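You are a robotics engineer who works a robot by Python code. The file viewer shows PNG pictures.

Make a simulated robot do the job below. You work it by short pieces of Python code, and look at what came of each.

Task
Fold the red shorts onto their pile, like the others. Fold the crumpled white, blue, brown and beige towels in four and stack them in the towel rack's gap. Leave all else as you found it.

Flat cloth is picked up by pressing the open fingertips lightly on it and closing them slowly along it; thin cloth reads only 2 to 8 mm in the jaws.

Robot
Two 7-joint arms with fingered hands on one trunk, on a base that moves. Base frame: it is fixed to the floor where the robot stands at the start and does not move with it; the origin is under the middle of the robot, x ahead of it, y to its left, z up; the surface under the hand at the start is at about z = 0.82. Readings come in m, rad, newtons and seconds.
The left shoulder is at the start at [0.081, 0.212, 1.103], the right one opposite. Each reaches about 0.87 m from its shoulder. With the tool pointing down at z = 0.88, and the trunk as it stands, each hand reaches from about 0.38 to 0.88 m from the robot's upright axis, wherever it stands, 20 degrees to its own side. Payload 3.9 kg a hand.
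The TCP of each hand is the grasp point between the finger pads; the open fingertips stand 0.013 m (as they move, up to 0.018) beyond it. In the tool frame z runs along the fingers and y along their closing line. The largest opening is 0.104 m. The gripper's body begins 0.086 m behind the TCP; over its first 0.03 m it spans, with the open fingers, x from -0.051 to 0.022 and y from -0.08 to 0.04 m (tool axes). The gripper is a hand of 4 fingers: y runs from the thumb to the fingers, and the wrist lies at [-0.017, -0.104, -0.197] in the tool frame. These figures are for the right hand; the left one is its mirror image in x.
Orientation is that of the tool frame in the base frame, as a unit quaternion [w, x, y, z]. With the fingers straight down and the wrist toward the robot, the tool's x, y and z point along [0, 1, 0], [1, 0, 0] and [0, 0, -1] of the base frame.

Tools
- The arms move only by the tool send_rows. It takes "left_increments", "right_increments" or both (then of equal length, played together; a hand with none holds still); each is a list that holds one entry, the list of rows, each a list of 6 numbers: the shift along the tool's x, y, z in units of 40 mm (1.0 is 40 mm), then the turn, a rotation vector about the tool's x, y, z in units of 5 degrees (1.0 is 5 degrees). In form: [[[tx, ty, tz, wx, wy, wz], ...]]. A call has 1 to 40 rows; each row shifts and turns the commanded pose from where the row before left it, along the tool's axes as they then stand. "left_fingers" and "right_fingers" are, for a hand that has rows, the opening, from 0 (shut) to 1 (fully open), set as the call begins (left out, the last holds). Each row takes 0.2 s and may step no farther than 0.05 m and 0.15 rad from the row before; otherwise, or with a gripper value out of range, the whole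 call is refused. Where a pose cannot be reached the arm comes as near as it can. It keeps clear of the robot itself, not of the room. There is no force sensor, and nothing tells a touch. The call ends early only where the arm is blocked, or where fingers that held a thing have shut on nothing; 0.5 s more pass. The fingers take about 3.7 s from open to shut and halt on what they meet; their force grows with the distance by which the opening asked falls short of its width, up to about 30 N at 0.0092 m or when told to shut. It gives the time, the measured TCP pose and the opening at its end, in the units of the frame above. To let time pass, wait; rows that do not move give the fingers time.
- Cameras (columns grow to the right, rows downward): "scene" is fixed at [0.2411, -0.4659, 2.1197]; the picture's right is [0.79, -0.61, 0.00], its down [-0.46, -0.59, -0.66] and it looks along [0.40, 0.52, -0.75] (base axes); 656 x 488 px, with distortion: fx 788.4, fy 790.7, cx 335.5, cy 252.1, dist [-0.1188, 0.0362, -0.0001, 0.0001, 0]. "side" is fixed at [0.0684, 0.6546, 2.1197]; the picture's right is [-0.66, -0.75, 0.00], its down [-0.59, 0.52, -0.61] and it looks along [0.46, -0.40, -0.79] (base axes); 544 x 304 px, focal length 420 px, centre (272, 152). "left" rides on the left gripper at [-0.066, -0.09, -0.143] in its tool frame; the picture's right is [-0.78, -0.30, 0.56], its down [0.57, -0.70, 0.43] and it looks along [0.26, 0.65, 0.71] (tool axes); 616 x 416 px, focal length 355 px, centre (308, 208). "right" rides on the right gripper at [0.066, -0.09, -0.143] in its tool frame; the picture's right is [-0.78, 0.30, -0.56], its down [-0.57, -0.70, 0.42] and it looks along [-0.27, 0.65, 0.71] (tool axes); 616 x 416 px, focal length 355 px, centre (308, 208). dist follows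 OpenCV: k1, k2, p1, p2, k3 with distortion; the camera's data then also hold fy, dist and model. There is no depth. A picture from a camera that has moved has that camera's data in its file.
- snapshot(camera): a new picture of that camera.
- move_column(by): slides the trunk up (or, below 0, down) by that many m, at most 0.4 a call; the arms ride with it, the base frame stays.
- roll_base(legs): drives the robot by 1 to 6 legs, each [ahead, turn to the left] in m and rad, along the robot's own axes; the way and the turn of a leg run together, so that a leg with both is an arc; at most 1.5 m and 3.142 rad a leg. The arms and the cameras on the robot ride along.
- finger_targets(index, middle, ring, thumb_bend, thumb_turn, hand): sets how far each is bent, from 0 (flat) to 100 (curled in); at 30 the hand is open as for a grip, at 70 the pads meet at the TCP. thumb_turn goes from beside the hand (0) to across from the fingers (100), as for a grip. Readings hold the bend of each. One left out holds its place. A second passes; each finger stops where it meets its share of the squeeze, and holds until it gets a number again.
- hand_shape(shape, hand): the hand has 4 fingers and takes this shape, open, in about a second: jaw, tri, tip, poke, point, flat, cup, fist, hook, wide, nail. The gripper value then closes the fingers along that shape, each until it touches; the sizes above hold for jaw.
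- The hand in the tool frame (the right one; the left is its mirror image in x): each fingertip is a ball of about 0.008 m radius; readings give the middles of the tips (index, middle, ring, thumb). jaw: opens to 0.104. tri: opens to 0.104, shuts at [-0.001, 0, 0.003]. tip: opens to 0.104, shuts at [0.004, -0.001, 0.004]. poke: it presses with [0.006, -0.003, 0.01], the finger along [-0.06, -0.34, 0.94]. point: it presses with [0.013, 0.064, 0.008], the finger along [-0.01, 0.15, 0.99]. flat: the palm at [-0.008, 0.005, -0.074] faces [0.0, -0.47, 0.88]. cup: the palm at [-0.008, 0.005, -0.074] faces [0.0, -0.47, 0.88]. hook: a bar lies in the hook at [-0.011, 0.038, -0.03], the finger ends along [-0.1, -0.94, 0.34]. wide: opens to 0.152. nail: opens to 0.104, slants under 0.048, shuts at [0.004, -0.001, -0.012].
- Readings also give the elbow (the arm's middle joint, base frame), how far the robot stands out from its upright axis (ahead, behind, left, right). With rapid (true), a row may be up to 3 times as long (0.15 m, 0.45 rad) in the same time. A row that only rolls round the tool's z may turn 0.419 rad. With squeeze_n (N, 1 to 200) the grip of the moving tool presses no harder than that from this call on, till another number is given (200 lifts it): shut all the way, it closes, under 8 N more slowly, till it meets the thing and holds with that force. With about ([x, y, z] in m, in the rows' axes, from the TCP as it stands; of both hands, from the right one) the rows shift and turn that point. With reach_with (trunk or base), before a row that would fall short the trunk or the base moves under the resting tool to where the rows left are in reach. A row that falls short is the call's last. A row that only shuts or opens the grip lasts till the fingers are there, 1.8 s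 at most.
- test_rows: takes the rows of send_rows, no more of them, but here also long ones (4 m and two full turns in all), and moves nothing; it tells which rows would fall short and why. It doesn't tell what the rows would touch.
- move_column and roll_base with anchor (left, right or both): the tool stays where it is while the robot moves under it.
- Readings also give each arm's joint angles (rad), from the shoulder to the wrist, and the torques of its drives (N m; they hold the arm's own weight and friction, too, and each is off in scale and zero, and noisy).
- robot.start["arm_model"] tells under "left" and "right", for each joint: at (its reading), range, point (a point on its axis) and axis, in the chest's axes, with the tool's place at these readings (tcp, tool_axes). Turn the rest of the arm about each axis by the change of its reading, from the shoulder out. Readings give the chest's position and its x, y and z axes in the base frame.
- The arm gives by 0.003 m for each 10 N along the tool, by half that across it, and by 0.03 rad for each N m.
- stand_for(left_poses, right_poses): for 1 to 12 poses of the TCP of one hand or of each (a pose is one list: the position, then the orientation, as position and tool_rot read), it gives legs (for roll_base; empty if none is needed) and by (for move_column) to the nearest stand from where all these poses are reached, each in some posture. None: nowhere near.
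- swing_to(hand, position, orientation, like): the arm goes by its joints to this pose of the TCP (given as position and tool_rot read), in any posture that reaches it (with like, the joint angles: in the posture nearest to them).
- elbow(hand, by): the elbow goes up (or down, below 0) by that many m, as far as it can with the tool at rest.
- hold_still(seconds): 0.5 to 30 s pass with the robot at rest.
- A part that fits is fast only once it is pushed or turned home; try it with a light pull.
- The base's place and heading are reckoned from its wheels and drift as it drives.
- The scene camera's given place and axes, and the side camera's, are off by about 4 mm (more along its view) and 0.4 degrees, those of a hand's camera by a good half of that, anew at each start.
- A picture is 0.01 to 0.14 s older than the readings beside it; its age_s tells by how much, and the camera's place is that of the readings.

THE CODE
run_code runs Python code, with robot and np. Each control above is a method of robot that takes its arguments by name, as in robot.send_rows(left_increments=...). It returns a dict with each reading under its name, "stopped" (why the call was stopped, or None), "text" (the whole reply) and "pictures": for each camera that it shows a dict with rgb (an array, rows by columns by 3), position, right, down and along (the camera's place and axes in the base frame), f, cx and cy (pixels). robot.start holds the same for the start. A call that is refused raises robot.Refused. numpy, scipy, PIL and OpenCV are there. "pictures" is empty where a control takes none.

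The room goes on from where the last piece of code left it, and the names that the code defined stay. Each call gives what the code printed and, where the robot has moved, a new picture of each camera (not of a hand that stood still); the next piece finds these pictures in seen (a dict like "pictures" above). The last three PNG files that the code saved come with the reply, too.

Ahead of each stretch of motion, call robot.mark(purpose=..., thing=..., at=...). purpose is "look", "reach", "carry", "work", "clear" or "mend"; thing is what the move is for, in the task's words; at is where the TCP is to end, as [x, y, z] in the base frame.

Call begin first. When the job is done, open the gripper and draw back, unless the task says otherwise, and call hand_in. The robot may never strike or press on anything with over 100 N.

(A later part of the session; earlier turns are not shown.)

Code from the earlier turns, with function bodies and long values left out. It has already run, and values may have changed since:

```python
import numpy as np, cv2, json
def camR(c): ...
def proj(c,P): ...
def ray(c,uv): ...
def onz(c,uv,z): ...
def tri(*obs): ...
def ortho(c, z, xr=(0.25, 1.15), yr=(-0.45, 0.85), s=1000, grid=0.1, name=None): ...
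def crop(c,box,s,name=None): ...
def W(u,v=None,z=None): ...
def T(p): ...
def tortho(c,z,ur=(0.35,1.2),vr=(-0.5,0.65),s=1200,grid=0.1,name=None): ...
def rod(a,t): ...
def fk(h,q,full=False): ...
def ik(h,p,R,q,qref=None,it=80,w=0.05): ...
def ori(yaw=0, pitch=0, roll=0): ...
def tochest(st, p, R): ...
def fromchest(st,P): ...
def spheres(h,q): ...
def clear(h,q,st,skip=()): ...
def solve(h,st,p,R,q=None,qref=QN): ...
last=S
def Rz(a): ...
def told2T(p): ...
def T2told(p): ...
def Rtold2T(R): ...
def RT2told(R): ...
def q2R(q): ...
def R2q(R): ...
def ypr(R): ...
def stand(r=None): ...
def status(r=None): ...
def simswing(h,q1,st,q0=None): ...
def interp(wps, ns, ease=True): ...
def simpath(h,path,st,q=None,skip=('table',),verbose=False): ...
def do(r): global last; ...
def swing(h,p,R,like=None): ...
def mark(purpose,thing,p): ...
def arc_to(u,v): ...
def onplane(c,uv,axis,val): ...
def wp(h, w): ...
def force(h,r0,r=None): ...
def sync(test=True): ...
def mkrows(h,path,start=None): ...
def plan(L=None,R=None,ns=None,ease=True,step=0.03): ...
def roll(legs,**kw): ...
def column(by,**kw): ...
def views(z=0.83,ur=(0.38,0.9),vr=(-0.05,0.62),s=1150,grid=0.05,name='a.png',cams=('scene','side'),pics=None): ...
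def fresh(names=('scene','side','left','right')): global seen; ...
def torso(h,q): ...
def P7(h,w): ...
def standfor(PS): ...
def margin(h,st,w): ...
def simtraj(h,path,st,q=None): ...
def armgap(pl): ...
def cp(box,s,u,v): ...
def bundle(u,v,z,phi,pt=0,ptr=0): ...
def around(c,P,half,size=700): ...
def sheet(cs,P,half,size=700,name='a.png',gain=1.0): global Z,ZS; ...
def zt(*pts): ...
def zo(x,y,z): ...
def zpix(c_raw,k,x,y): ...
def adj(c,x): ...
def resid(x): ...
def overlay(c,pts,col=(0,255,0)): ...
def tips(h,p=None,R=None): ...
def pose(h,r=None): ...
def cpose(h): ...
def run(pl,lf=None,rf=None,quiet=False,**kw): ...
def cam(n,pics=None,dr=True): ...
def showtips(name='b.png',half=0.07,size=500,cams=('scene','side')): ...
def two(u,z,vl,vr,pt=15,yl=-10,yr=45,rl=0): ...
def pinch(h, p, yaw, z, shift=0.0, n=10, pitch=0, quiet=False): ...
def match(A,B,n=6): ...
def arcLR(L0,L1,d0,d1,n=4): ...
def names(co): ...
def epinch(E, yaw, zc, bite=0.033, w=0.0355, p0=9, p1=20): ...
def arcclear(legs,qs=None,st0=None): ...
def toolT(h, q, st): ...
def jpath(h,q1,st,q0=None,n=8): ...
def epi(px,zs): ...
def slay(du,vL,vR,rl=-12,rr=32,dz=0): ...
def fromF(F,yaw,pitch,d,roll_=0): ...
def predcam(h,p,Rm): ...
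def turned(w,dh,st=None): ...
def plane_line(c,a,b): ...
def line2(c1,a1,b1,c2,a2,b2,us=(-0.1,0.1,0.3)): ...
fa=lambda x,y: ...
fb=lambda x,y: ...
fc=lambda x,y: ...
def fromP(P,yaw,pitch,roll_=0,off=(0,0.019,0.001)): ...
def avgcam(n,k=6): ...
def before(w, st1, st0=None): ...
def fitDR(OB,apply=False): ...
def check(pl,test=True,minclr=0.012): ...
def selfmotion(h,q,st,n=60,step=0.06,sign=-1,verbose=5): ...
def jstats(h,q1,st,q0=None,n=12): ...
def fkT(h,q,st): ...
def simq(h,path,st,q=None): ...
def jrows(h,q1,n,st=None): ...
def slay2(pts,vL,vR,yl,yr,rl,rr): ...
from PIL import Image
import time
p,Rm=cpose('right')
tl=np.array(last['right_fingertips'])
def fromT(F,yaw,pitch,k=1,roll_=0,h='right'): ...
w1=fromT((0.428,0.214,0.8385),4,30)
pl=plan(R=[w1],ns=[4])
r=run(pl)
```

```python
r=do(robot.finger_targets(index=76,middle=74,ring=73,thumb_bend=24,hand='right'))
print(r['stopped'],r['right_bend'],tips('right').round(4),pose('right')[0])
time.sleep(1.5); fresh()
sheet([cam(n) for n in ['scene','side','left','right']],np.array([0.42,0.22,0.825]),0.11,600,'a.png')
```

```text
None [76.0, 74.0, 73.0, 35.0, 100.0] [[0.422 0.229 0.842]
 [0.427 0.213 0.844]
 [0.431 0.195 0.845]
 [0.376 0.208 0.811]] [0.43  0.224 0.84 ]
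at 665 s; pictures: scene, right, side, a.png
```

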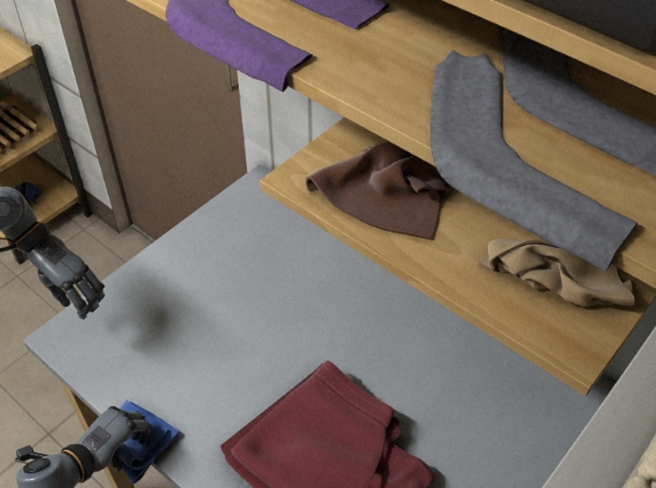

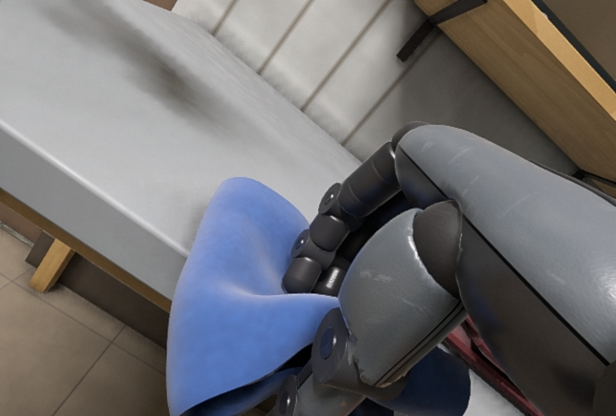

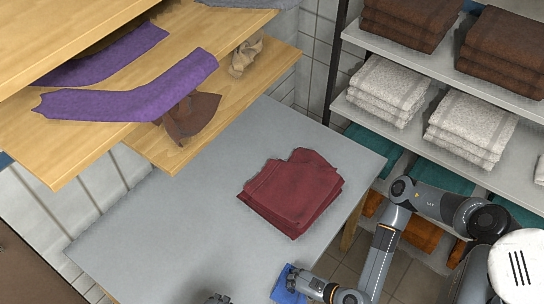

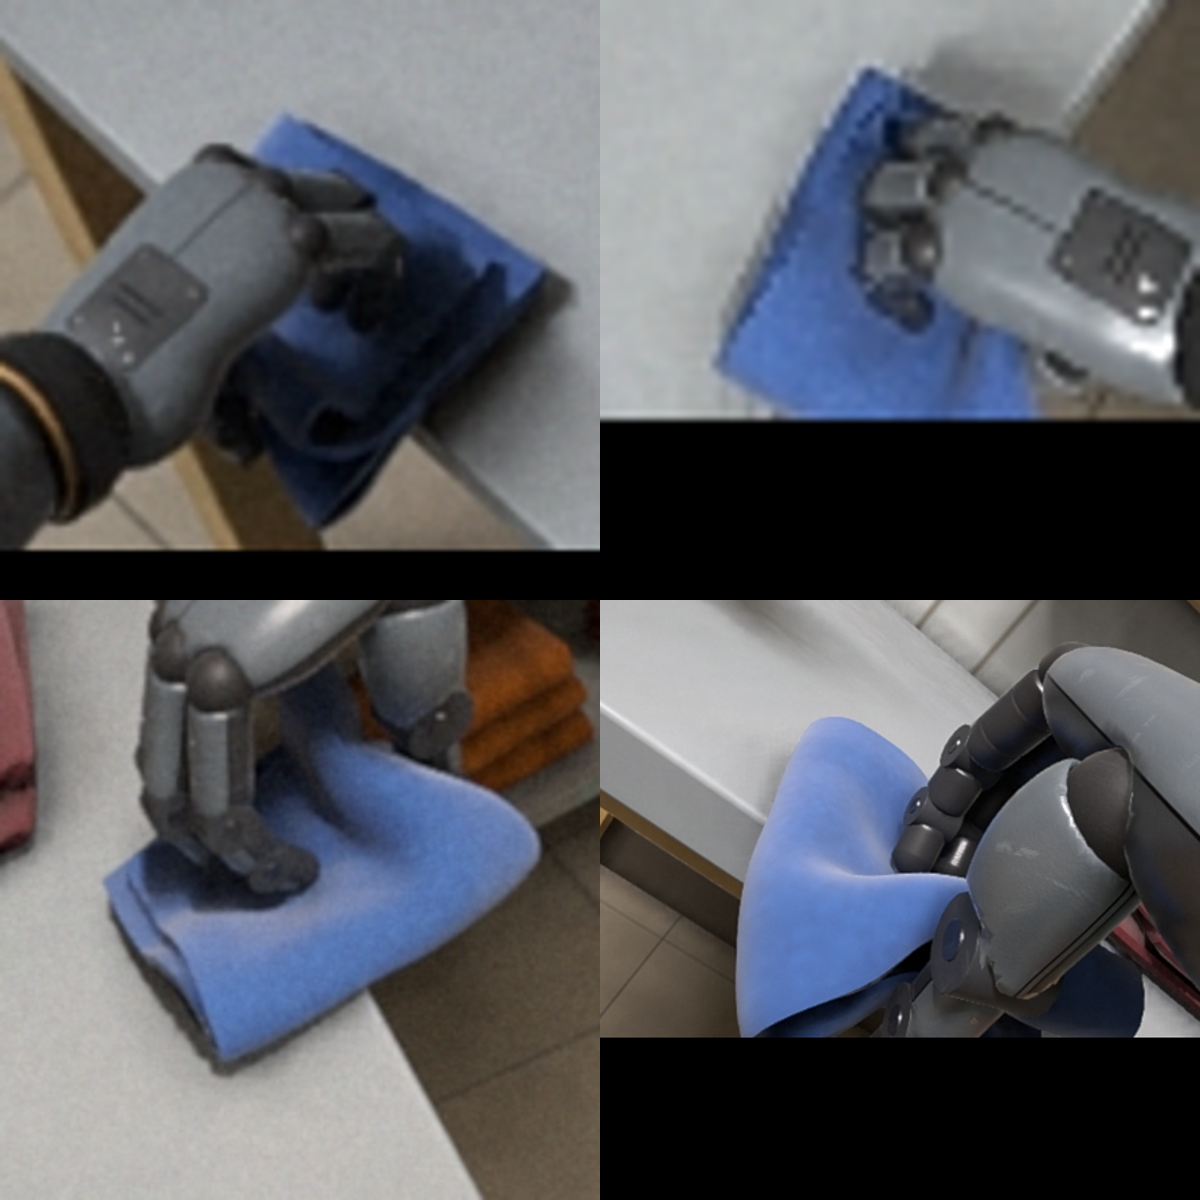

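```python
print('far corners',zo(287,112,0.84),zo(545,272,0.835))
r=robot.snapshot(camera='right'); print([k for k in r.keys()][:40]); print(r.get('right_bend'))
if 'right_fingertips' in r: do(r); print(tips('right').round(4))
Image.fromarray(cam('right')['rgb']).resize((1232,832),Image.LANCZOS).save('right.png')
```

```text
far corners [0.465 0.281 0.84 ] [0.486 0.159 0.835]
['stopped', 'text', 'taken', 'pictures']
None
at 665 s; pictures: right.png
```

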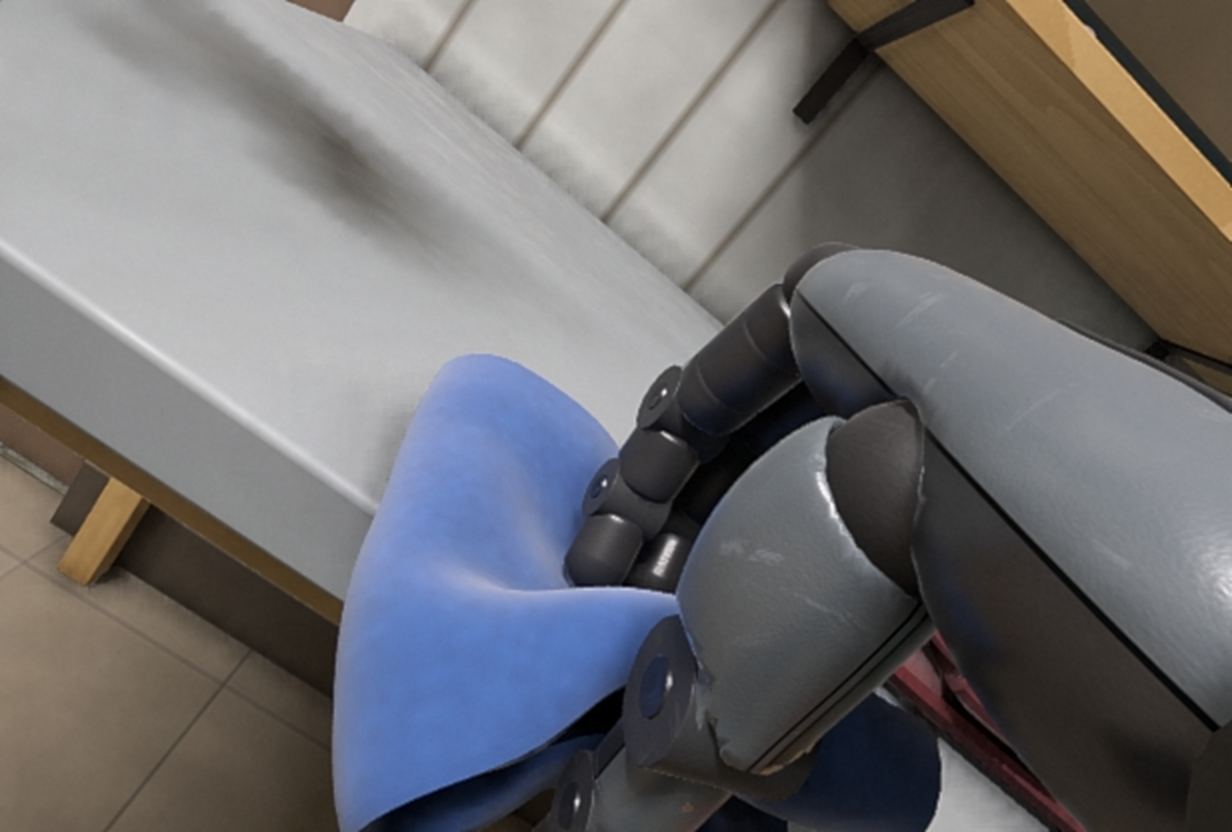

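```python
w1=fromT((0.452,0.215,0.8415),-5,30)
tl=np.array(last['right_fingertips']); print(w1, (wp('right',w1)[0]+tl@wp('right',w1)[1].T).round(4))
pl=plan(R=[w1],ns=[6])
if check(pl):
    mark('mend','blue towel',w1[:3])
    r=run(pl); print(tips('right').round(4))
    time.sleep(1); fresh(); sheet([cam(n) for n in ['scene','side','left','right']],np.array([0.43,0.22,0.825]),0.11,600,'a.png')
```

```text
(0.45665399185297606, 0.2253337007344364, 0.8382296806022131, -5, 30, 0) [[0.449 0.232 0.84 ]
 [0.452 0.215 0.842]
 [0.452 0.196 0.843]
 [0.401 0.218 0.808]]
right 6 rows; max step 0.005 0.034 [ 0.8   0.53 -1.71  1.74 -0.35 -1.6   2.07] err 0.0002 clr 0.318 ('rack2', 5, 0)
arm gap 0.187 5 [20, 20]
every row is in reach
t 666.8 stopped None
  right [0.455 0.224 0.84 ] err [-1.4 -0.9  1.4] ypr [-5.  29.5 -0.1] w 0.0452 bend [77, 74, 73, 29] q [ 0.8  0.5 -1.7  1.8 -0.3 -1.6  2.1] clr 0.34 rack2
[[0.448 0.231 0.842]
 [0.451 0.214 0.843]
 [0.451 0.195 0.844]
 [0.399 0.217 0.81 ]]
at 667 s; pictures: scene, right, side, a.png
```

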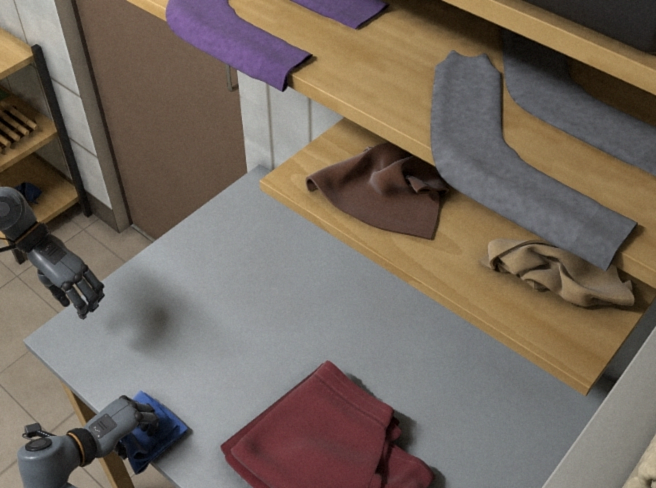

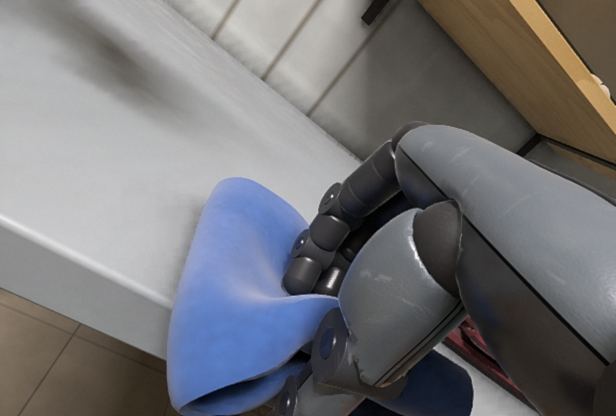

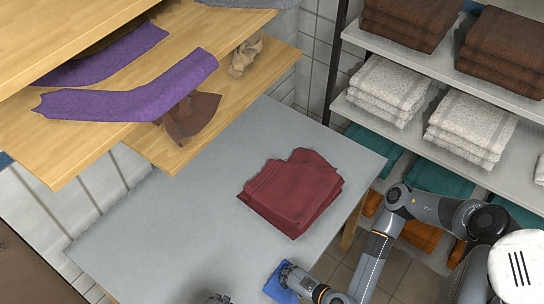

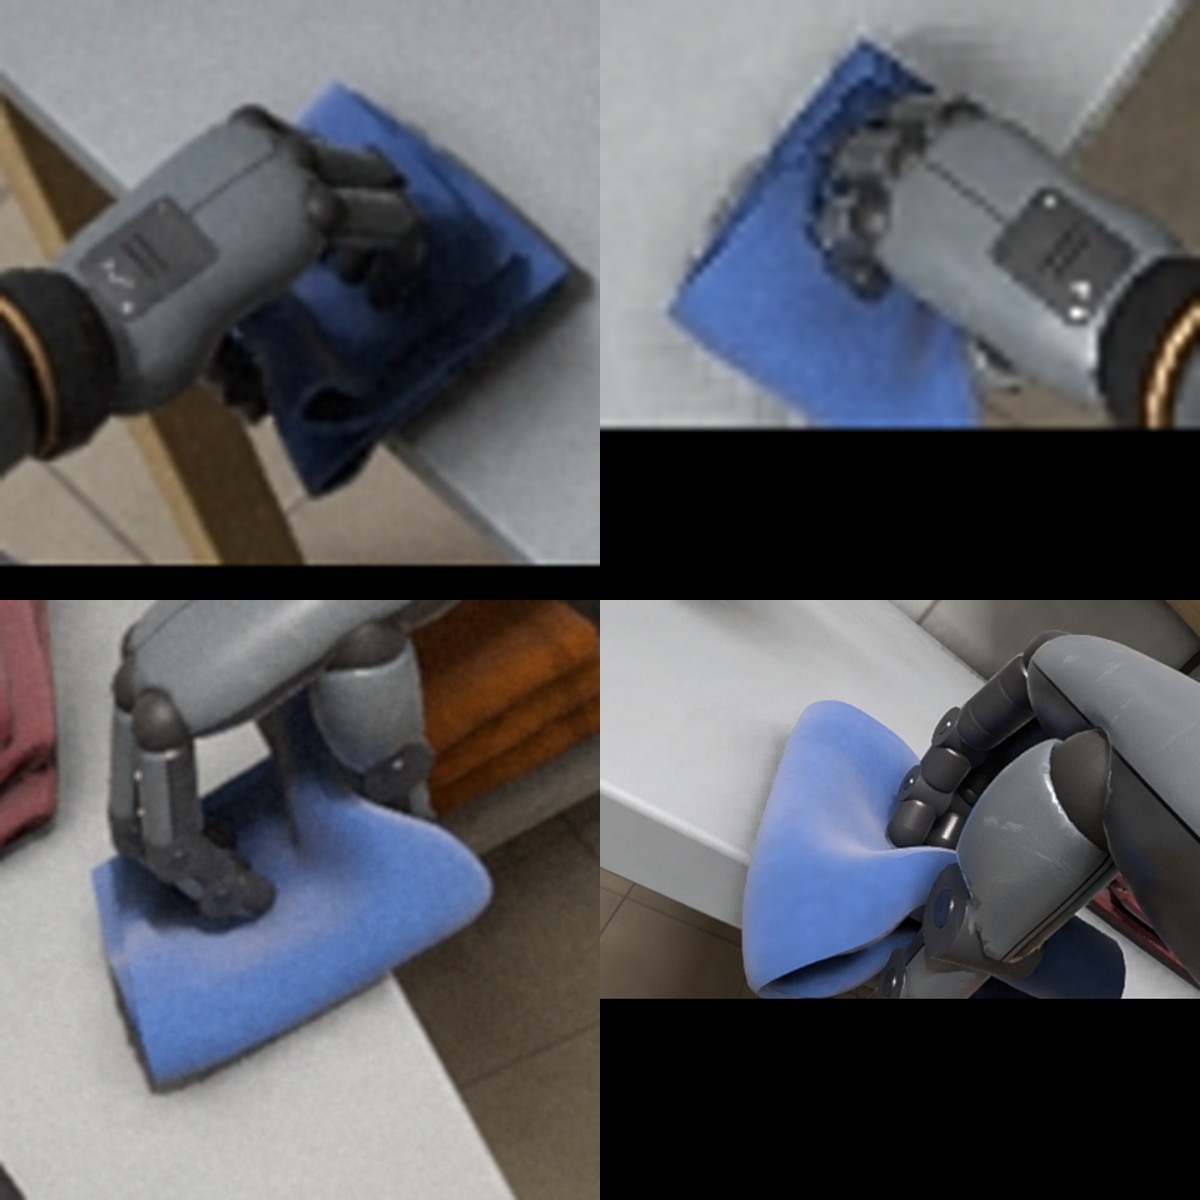

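```python
print('far corners',zo(336,81,0.84),zo(570,270,0.833))
def fromTh(P,yaw,pitch,d,roll_=0):
    Rm=ori(yaw,pitch,roll_); p=np.array(P,float)-Rm@np.array([0,-d/2,0.002]); return (float(p[0]),float(p[1]),float(p[2]),yaw,pitch,roll_)
p0=cpose('right')[0]
ws=[(p0[0]-0.002,p0[1],p0[2]+0.006,-5,31,0),(0.436,0.225,0.841,-3,40,0),fromTh((0.384,0.225,0.780),2,57,0.099)]
print(ws)
pl=plan(R=ws,ns=[3,4,6]); ok=check(pl)
for k,(p,Rm) in enumerate(pl['right']):
    f=min(1,(k+1)/12); yf=-0.005+f*0.054
    print(k,'fing',(p+Rm@[0,yf,0.002]).round(3),'thumb',(p+Rm@[0,-0.062+0.013*f,0.001]).round(3))
```

```text
far corners [0.496 0.276 0.84 ] [0.502 0.152 0.833]
[(np.float64(0.45465399185297606), np.float64(0.22533370073443637), np.float64(0.8442296806022132), -5, 31, 0), (0.436, 0.225, 0.841, -3, 40, 0), (0.40926688980872117, 0.22588233923478374, 0.8226034711833285, 2, 57, 0)]
right 13 rows; max step 0.007 0.064 [ 0.74  0.4  -1.98  1.45 -0.8  -1.81  2.3 ] err 0.0002 clr 0.341 ('rack2', 5, 1)
arm gap 0.185 2 [20, 20]
every row is in reach
0 fing [0.457 0.225 0.838] thumb [0.404 0.23  0.809]
1 fing [0.46  0.225 0.843] thumb [0.405 0.23  0.812]
2 fing [0.463 0.225 0.847] thumb [0.405 0.23  0.813]
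3 fing [0.464 0.224 0.849] thumb [0.404 0.229 0.812]
4 fing [0.463 0.224 0.852] thumb [0.401 0.229 0.81 ]
5 fing [0.46  0.224 0.854] thumb [0.398 0.228 0.808]
6 fing [0.458 0.224 0.857] thumb [0.395 0.227 0.805]
7 fing [0.455 0.224 0.859] thumb [0.393 0.227 0.802]
8 fing [0.452 0.225 0.86 ] thumb [0.39  0.226 0.797]
9 fing [0.448 0.225 0.861] thumb [0.388 0.226 0.792]
10 fing [0.444 0.226 0.862] thumb [0.386 0.225 0.787]
11 fing [0.441 0.227 0.864] thumb [0.385 0.225 0.783]
12 fing [0.438 0.227 0.863] thumb [0.383 0.225 0.781]
at 667 s; pictures: scene, side
```

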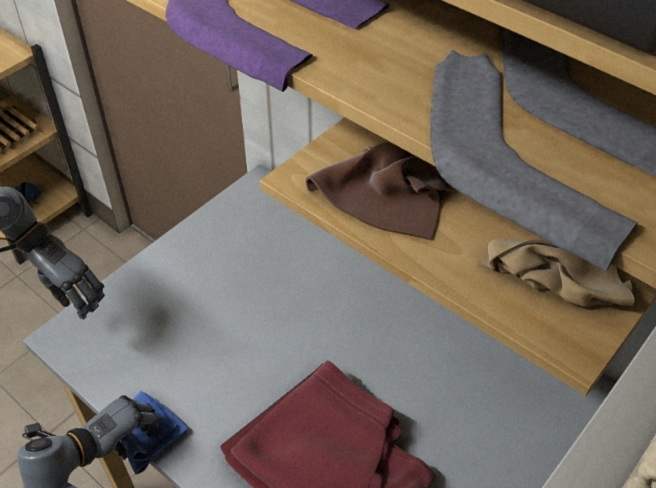

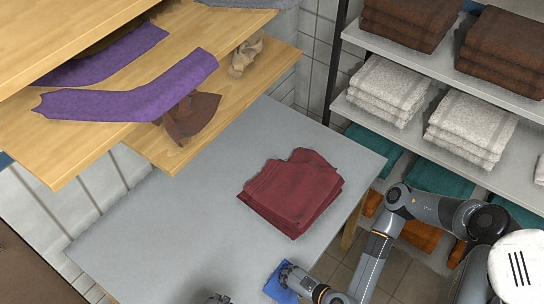

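```python
mark('mend','blue towel',ws[-1][:3])
r=do(robot.finger_targets(index=36,middle=36,ring=36,thumb_bend=30,hand='right')); print(r['right_bend'],tips('right').round(4))
ws=[(0.438,0.225,0.840,-3,39,0),fromTh((0.384,0.225,0.780),2,57,0.112)]
pl=plan(R=ws,ns=[3,5])
if check(pl) and tips('right')[:3,2].min()>0.848:
    r=run(pl); print(tips('right').round(4))
time.sleep(1.5); fresh(); sheet([cam(n) for n in ['scene','side','left','right']],np.array([0.43,0.22,0.825]),0.11,600,'a.png')
```

```text
[42.0, 45.0, 41.0, 35.0, 100.0] [[0.497 0.232 0.856]
 [0.493 0.21  0.853]
 [0.493 0.188 0.858]
 [0.405 0.218 0.809]]
right 8 rows; max step 0.007 0.079 [ 0.75  0.41 -1.97  1.47 -0.8  -1.81  2.29] err 0.0 clr 0.343 ('rack2', 5, 0)
arm gap 0.189 0 [20, 20]
every row is in reach
t 670.1 stopped None
  right [0.412 0.225 0.829] err [-1.  -0.7  0.4] ypr [ 2.4 56.9 -0.5] w 0.0975 bend [36, 36, 36, 35] q [ 0.7  0.4 -2.   1.5 -0.8 -1.8  2.3] clr 0.371 rack2
[[0.443 0.239 0.87 ]
 [0.444 0.215 0.87 ]
 [0.443 0.192 0.872]
 [0.381 0.213 0.78 ]]
at 670 s; pictures: scene, right, side, a.png
```

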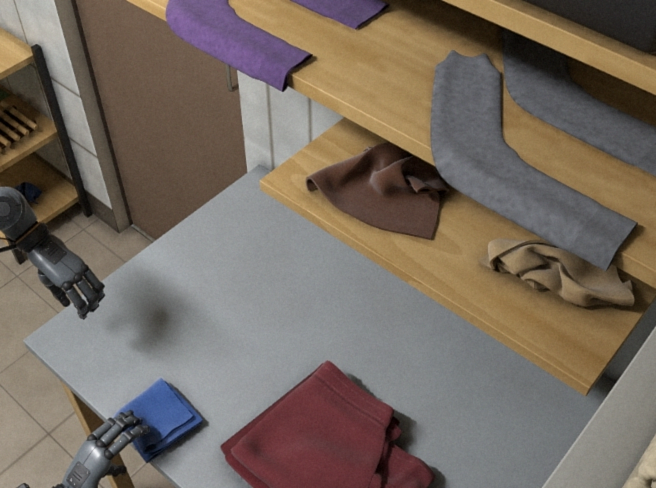

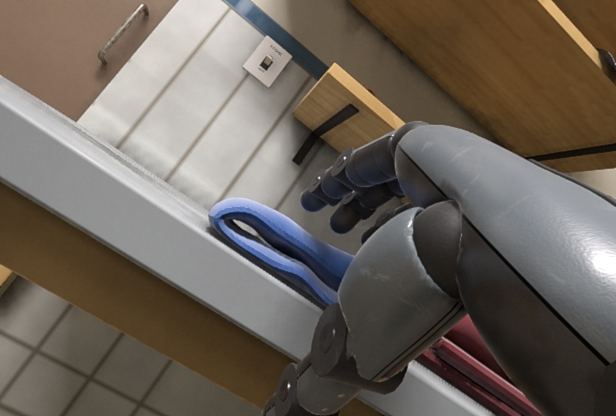

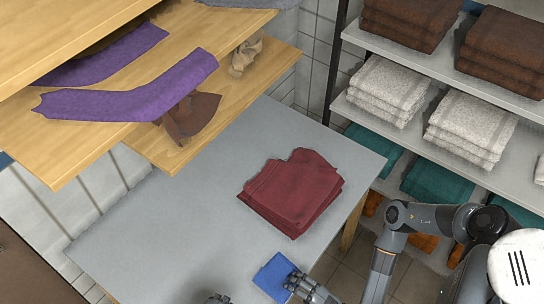

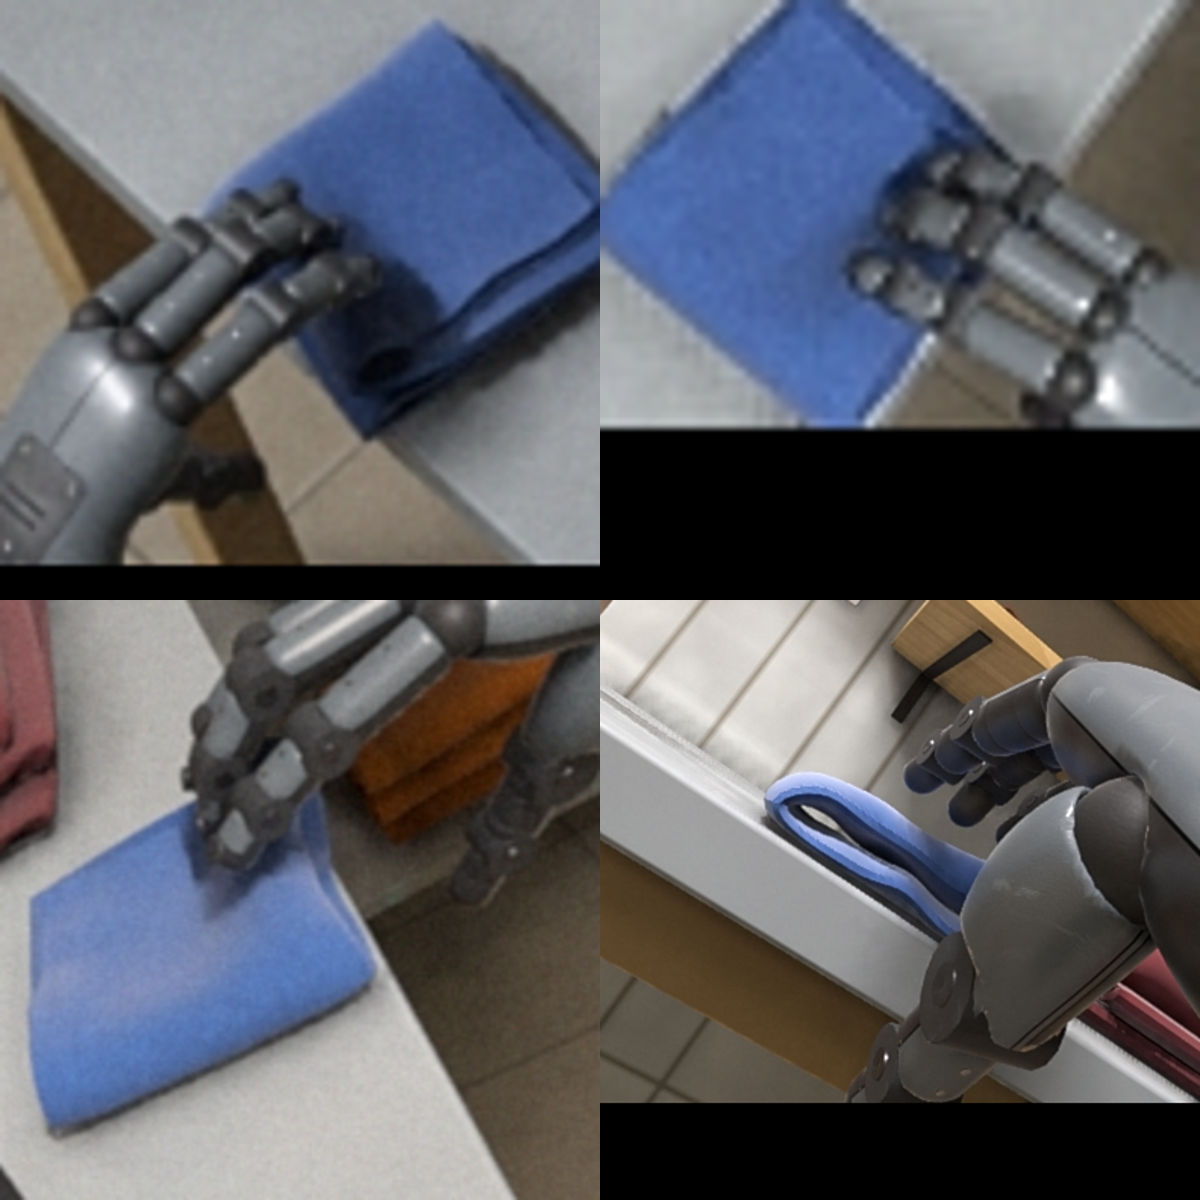

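```python
print('far-left',zo(436,20,0.84),'near-right',zo(367,438,0.829),'upper near right',zo(385,385,0.84),'upper far right',zo(592,208,0.84))
print('near-left',zt((372,975),(767,805)))
print('left cam near-left',zo(372,975,0.835),'far-left',zo(50,1130,0.833), 'edge',zo(440,1085,0.822))
views(z=0.835,ur=(0.34,0.60),vr=(0.09,0.35),s=2200,grid=0.02,cams=('scene','left'))
```

```text
far-left [0.54  0.268 0.84 ] near-right [0.408 0.16  0.829] upper near right [0.423 0.165 0.84 ] upper far right [0.523 0.162 0.84 ]
near-left (array([0.421, 0.277, 0.829]), array([0.003, 0.003]))
left cam near-left [0.42  0.28  0.835] far-left [0.543 0.269 0.833] edge [0.419 0.321 0.822]
at 670 s; pictures: a.png
```

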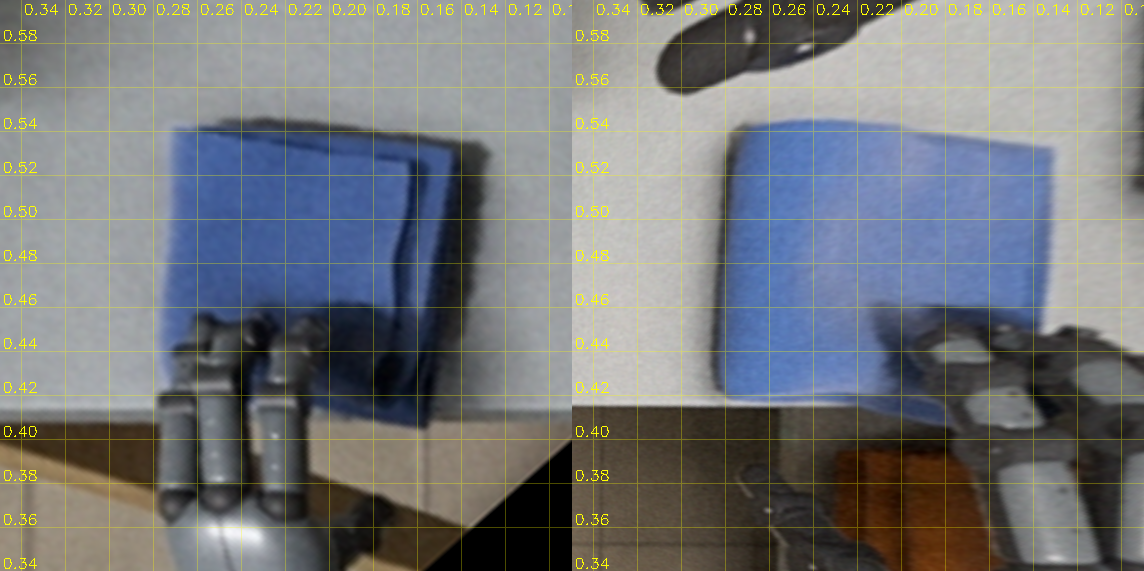

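```python
d=0.113
ws=[fromF((0.459,0.226,0.852),0,56,d),fromF((0.458,0.226,0.8405),0,55,d),fromF((0.426,0.226,0.840),4,55,d)]
pl=plan(R=ws,ns=[3,2,6])
if check(pl):
    mark('work','blue towel',ws[-1][:3])
    r=run(pl,rf=0.94); print(tips('right').round(4))
time.sleep(1.5); fresh(); sheet([cam(n) for n in ['scene','side','left','right']],np.array([0.43,0.22,0.825]),0.11,600,'a.png')
```

```text
right 11 rows; max step 0.009 0.017 [ 0.69  0.39 -2.01  1.41 -0.83 -1.78  2.34] err 0.0002 clr 0.373 ('rack1', 5, 10)
arm gap 0.228 0 [20, 20]
every row is in reach
t 672.8 stopped None
  right [0.39  0.224 0.797] err [-0.5  0.4  1.4] ypr [ 3.6 55.1  0.1] w 0.0936 bend [32, 33, 33, 35] q [ 0.7  0.4 -2.   1.4 -0.8 -1.8  2.3] clr 0.37 rack1
[[0.424 0.238 0.841]
 [0.426 0.215 0.841]
 [0.424 0.191 0.842]
 [0.359 0.221 0.75 ]]
at 673 s; pictures: scene, right, side, a.png
```

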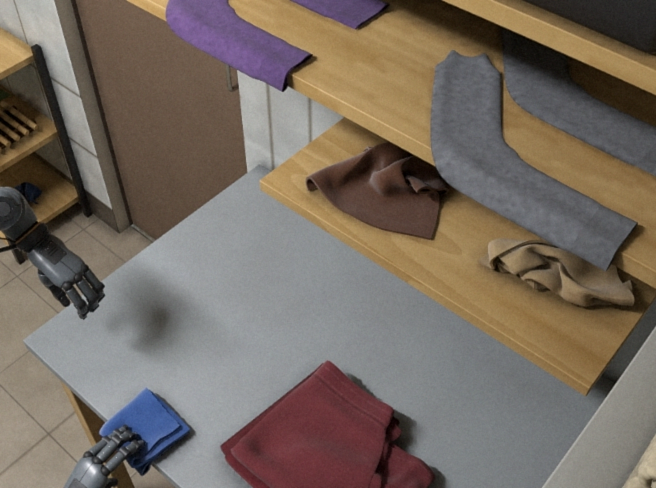

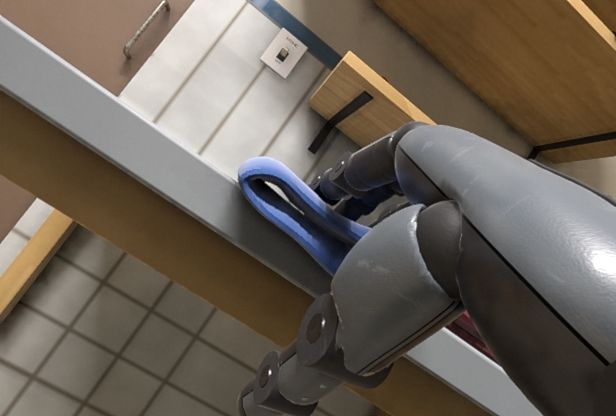

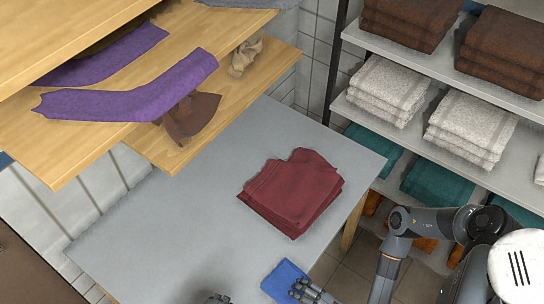

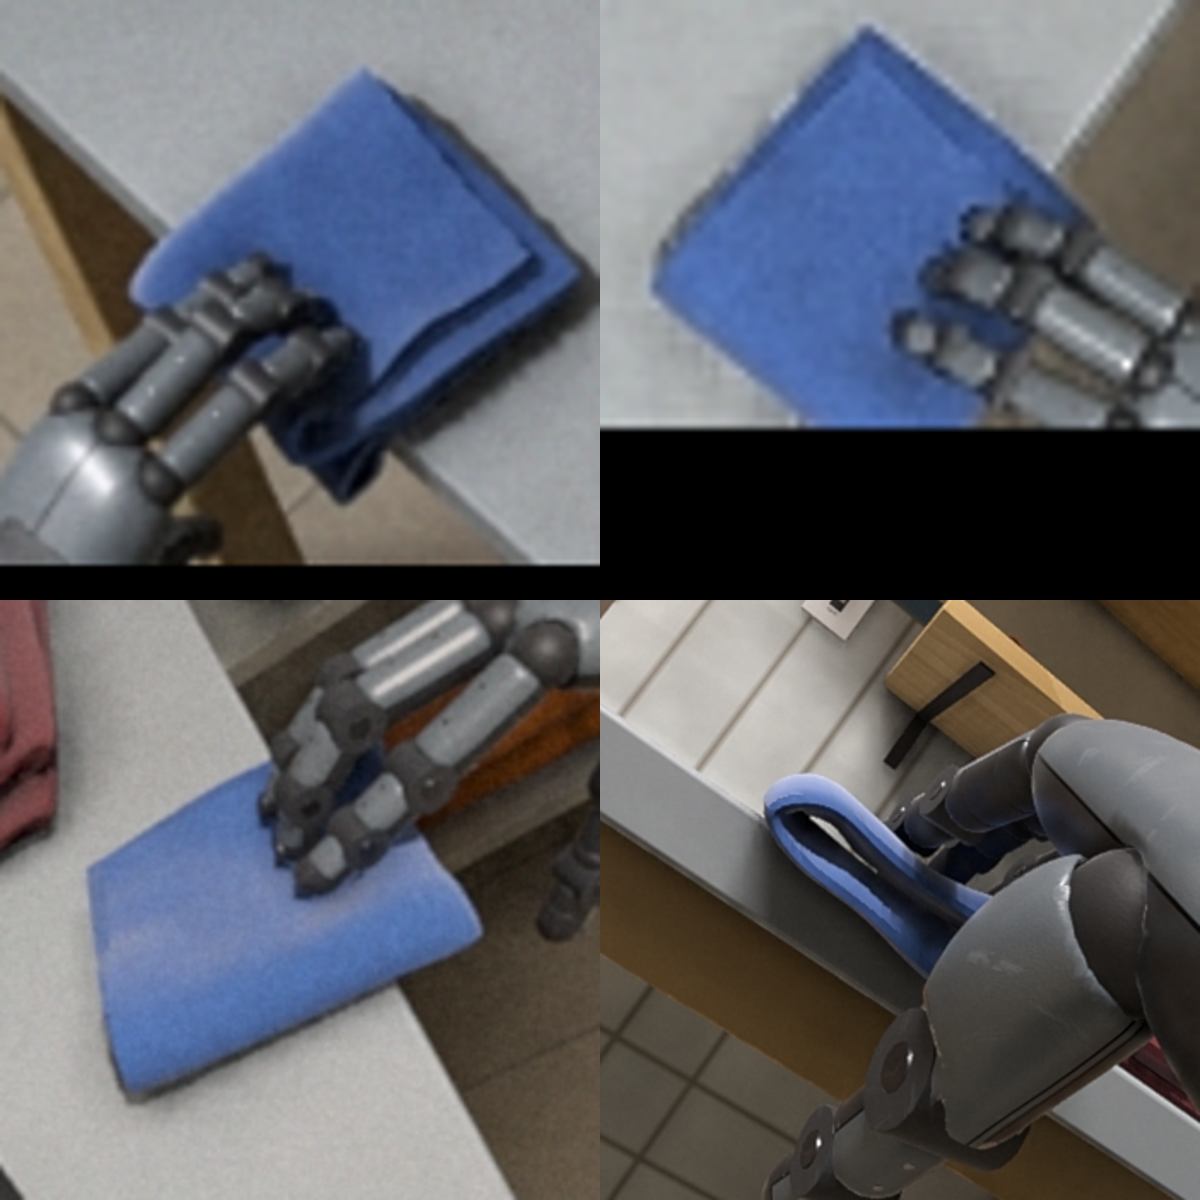

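```python
print('near-left',zt((482,935),(767,810),(131,292)))
print('far-left',zo(363,67,0.84),'far-right',zo(580,270,0.833))
match([(345,503),(300,455)],[(880,900),(930,975)],3)
ws=[fromF((0.420,0.228,0.840),4,55,0.110)]
w3=[fromTh((0.374,0.227,0.775),4,56,0.096),fromTh((0.393,0.227,0.799),4,57,0.074),fromTh((0.402,0.227,0.824),4,57,0.046),fromTh((0.406,0.227,0.844),4,56,0.020),fromTh((0.406,0.227,0.845),4,56,0.020)]
pl=plan(R=ws+w3,ns=[2,3,4,5,5,2]); print(check(pl))
```

```text
near-left (array([0.388, 0.276, 0.822]), array([0.002, 0.002, 0.001]))
far-left [0.507 0.273 0.84 ] far-right [0.504 0.15  0.833]
[345. 503.] [930. 975.] (array([0.4  , 0.186, 0.798]), array([0.022, 0.022]))
[322. 479.] [930. 975.] (array([0.398, 0.192, 0.801]), array([0.016, 0.016]))
[300. 455.] [930. 975.] (array([0.396, 0.198, 0.803]), array([0.011, 0.011]))
right 21 rows; max step 0.010 0.007 [ 0.77  0.48 -1.94  1.6  -0.84 -1.79  2.23] err 0.0001 clr 0.356 ('rack2', 5, 18)
arm gap 0.216 20 [20, 20]
every row is in reach
True
at 673 s; pictures: scene, side
```

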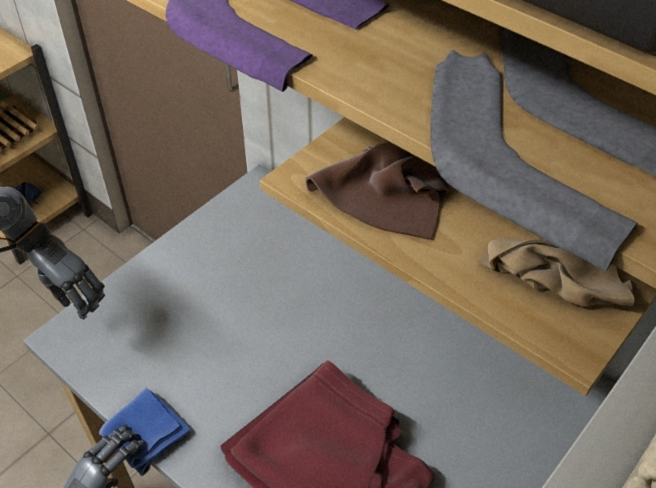

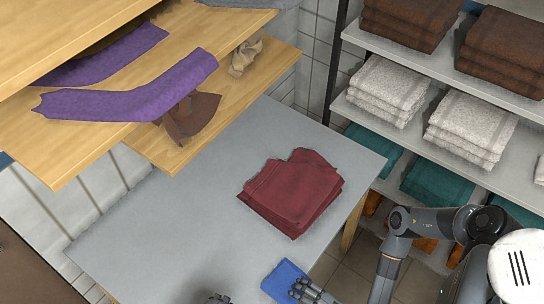

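```python
pl=plan(R=[fromF((0.4215,0.228,0.840),4,55,0.110)],ns=[2])
mark('reach','blue towel',w3[-1][:3])
r=run(pl,quiet=True)
w3=[fromTh((0.376,0.227,0.773),4,57,0.097),fromTh((0.398,0.227,0.796),4,59,0.074),fromTh((0.402,0.227,0.823),4,58,0.046),fromTh((0.406,0.227,0.844),4,56,0.020),fromTh((0.406,0.227,0.845),4,56,0.020)]
pl=plan(R=w3,ns=[3,4,5,5,2],ease=False)
for k,(p,Rm) in enumerate(pl['right']):
    dd=max(0.02,0.110-0.0056*(k+0.5)); print(k,(p+Rm@[0,dd/2,0.004]).round(3),(p+Rm@[0,-dd/2,0.002]).round(3))
if check(pl):
    r=run(pl,rf=0); print(tips('right').round(4))
time.sleep(1); fresh(); sheet([cam(n) for n in ['scene','side','left','right']],np.array([0.43,0.22,0.835]),0.11,600,'a.png')
```

```text
0 [0.425 0.229 0.845] [0.363 0.225 0.758]
1 [0.428 0.23  0.85 ] [0.37  0.226 0.766]
2 [0.43  0.231 0.853] [0.376 0.227 0.773]
3 [0.433 0.231 0.855] [0.383 0.227 0.78 ]
4 [0.436 0.23  0.856] [0.39  0.227 0.785]
5 [0.438 0.23  0.857] [0.395 0.227 0.791]
6 [0.438 0.23  0.858] [0.398 0.227 0.796]
7 [0.436 0.23  0.859] [0.399 0.227 0.802]
8 [0.434 0.229 0.86 ] [0.4   0.227 0.807]
9 [0.432 0.229 0.86 ] [0.401 0.227 0.813]
10 [0.43  0.229 0.861] [0.401 0.227 0.818]
11 [0.428 0.229 0.861] [0.402 0.227 0.823]
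12 [0.426 0.229 0.861] [0.403 0.227 0.828]
13 [0.424 0.228 0.861] [0.404 0.227 0.833]
14 [0.422 0.228 0.86 ] [0.404 0.227 0.837]
15 [0.42  0.228 0.86 ] [0.405 0.227 0.842]
16 [0.419 0.228 0.859] [0.406 0.227 0.844]
17 [0.419 0.228 0.86 ] [0.406 0.227 0.845]
18 [0.419 0.228 0.86 ] [0.406 0.227 0.845]
right 19 rows; max step 0.008 0.012 [ 0.73  0.49 -1.9   1.6  -0.88 -1.76  2.2 ] err 0.0001 clr 0.354 ('rack2', 5, 16)
arm gap 0.216 18 [20, 20]
every row is in reach
t 678.0 stopped None
  right [0.409 0.227 0.854] err [-0.8  0.2 -0. ] ypr [ 4.2 55.9 -0.4] w 0.0 bend [68, 70, 71, 67] q [ 0.7  0.5 -1.9  1.6 -0.9 -1.8  2.2] clr 0.354 rack2
[[0.416 0.234 0.855]
 [0.418 0.217 0.858]
 [0.412 0.198 0.854]
 [0.403 0.227 0.84 ]]
at 678 s; pictures: scene, right, side, a.png
```

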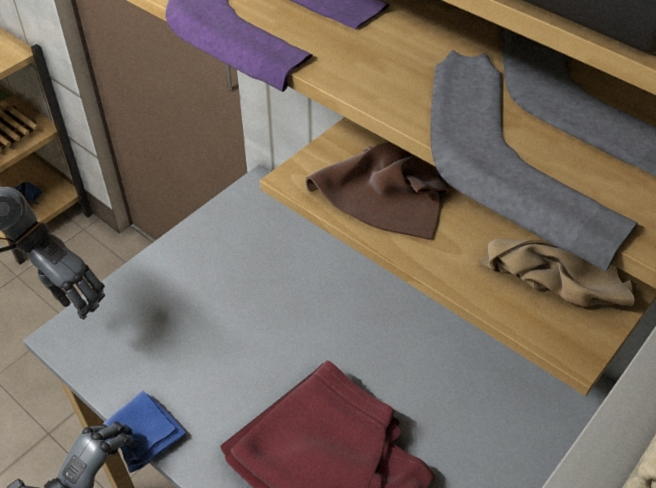

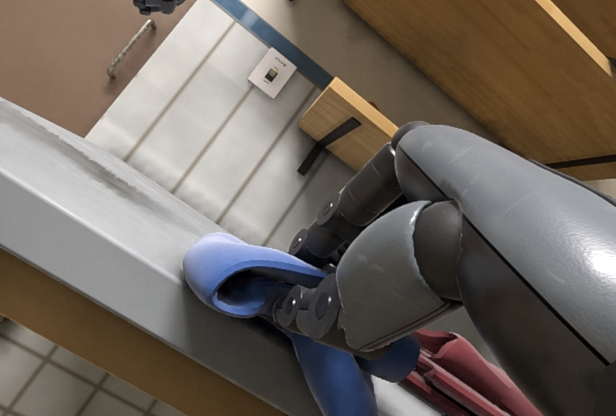

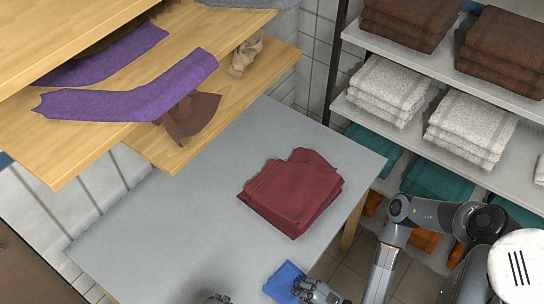

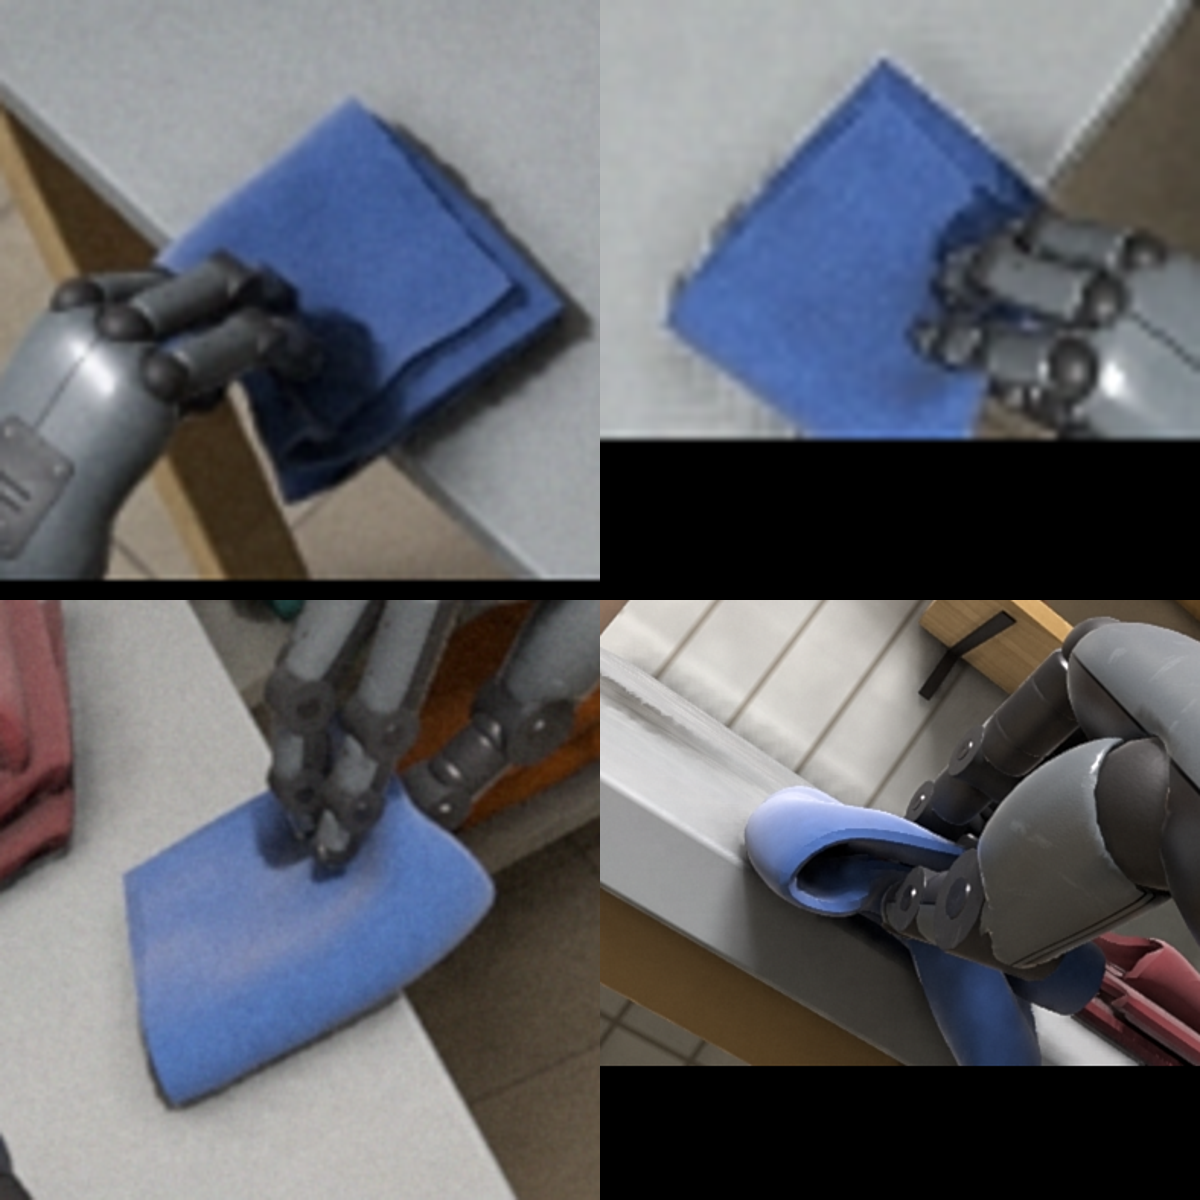

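```python
c=avgcam('right',6)
z=around(c,tips('right')[3],0.05,1000)
im=(255*(z['rgb']/255.)**0.6).astype(np.uint8)
z['rgb']=im
z2=overlay(z,tips('right'))
Image.fromarray(z2['rgb']).save('a.png')
print(last['right_width'], last['right_fingertips'])
```

```text
0.0 [[0.0066, 0.0047, 0.0052], [-0.011, 0.0076, 0.0052], [-0.0291, 0.0002, 0.0008], [-0.0001, -0.0157, 0.0034]]
at 678 s; pictures: a.png
```

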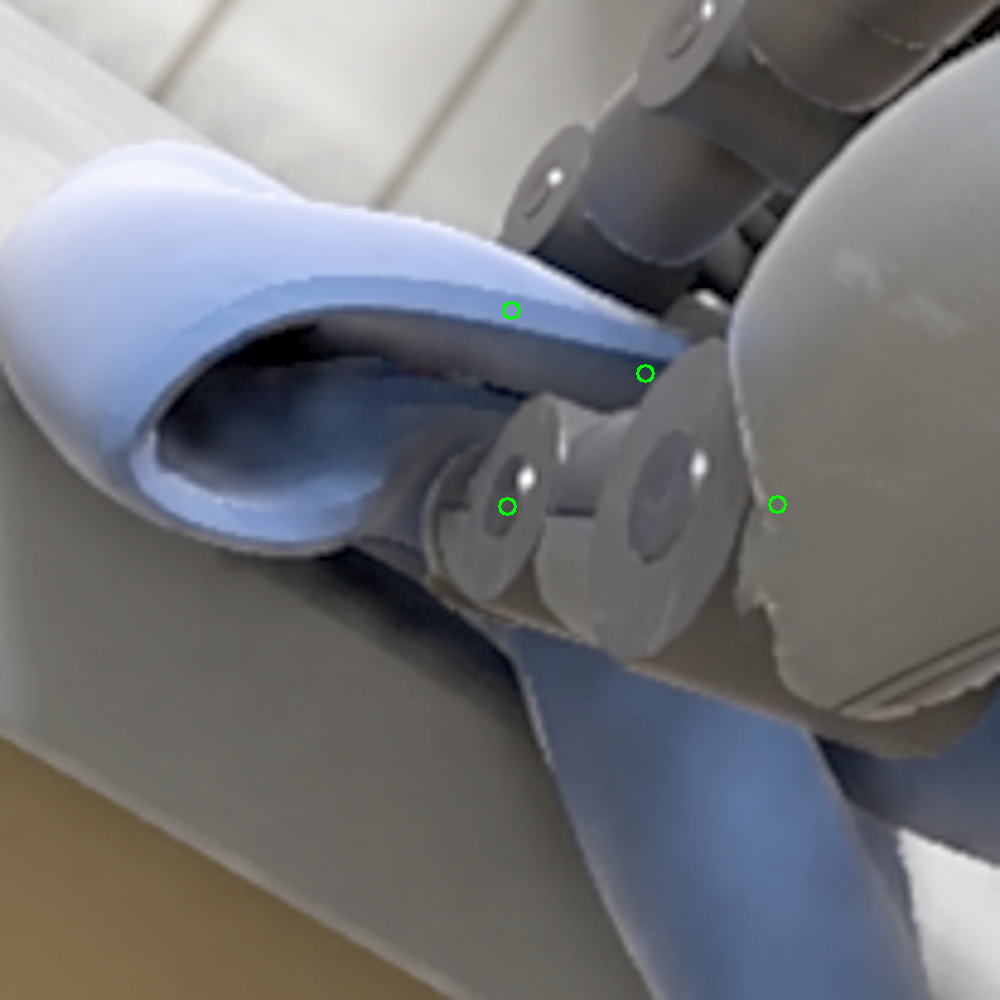

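```python
ws=[(0.425,0.228,0.885,4,56,0),(0.452,0.23,0.935,3,56,0)]
pl=plan(R=ws,ns=[4,4])
if check(pl):
    mark('carry','blue towel',ws[-1][:3])
    r=run(pl); print(tips('right').round(4))
time.sleep(1.5); fresh(); sheet([cam(n) for n in ['scene','side','left','right']],np.array([0.47,0.22,0.90]),0.11,600,'a.png')
```

```text
right 8 rows; max step 0.018 0.006 [ 0.85  0.6  -1.8   1.8  -0.79 -1.73  2.07] err 0.0002 clr 0.324 ('rack2', 5, 7)
arm gap 0.169 7 [20, 20]
every row is in reach
t 680.1 stopped None
  right [0.451 0.23  0.935] err [-0.9 -0.  -0.1] ypr [ 3.1 55.6 -0.2] w 0.0 bend [67, 69, 71, 67] q [ 0.8  0.6 -1.8  1.8 -0.8 -1.7  2.1] clr 0.325 rack2
[[0.458 0.237 0.936]
 [0.461 0.219 0.937]
 [0.453 0.201 0.935]
 [0.445 0.23  0.92 ]]
at 681 s; pictures: scene, right, side, a.png
```

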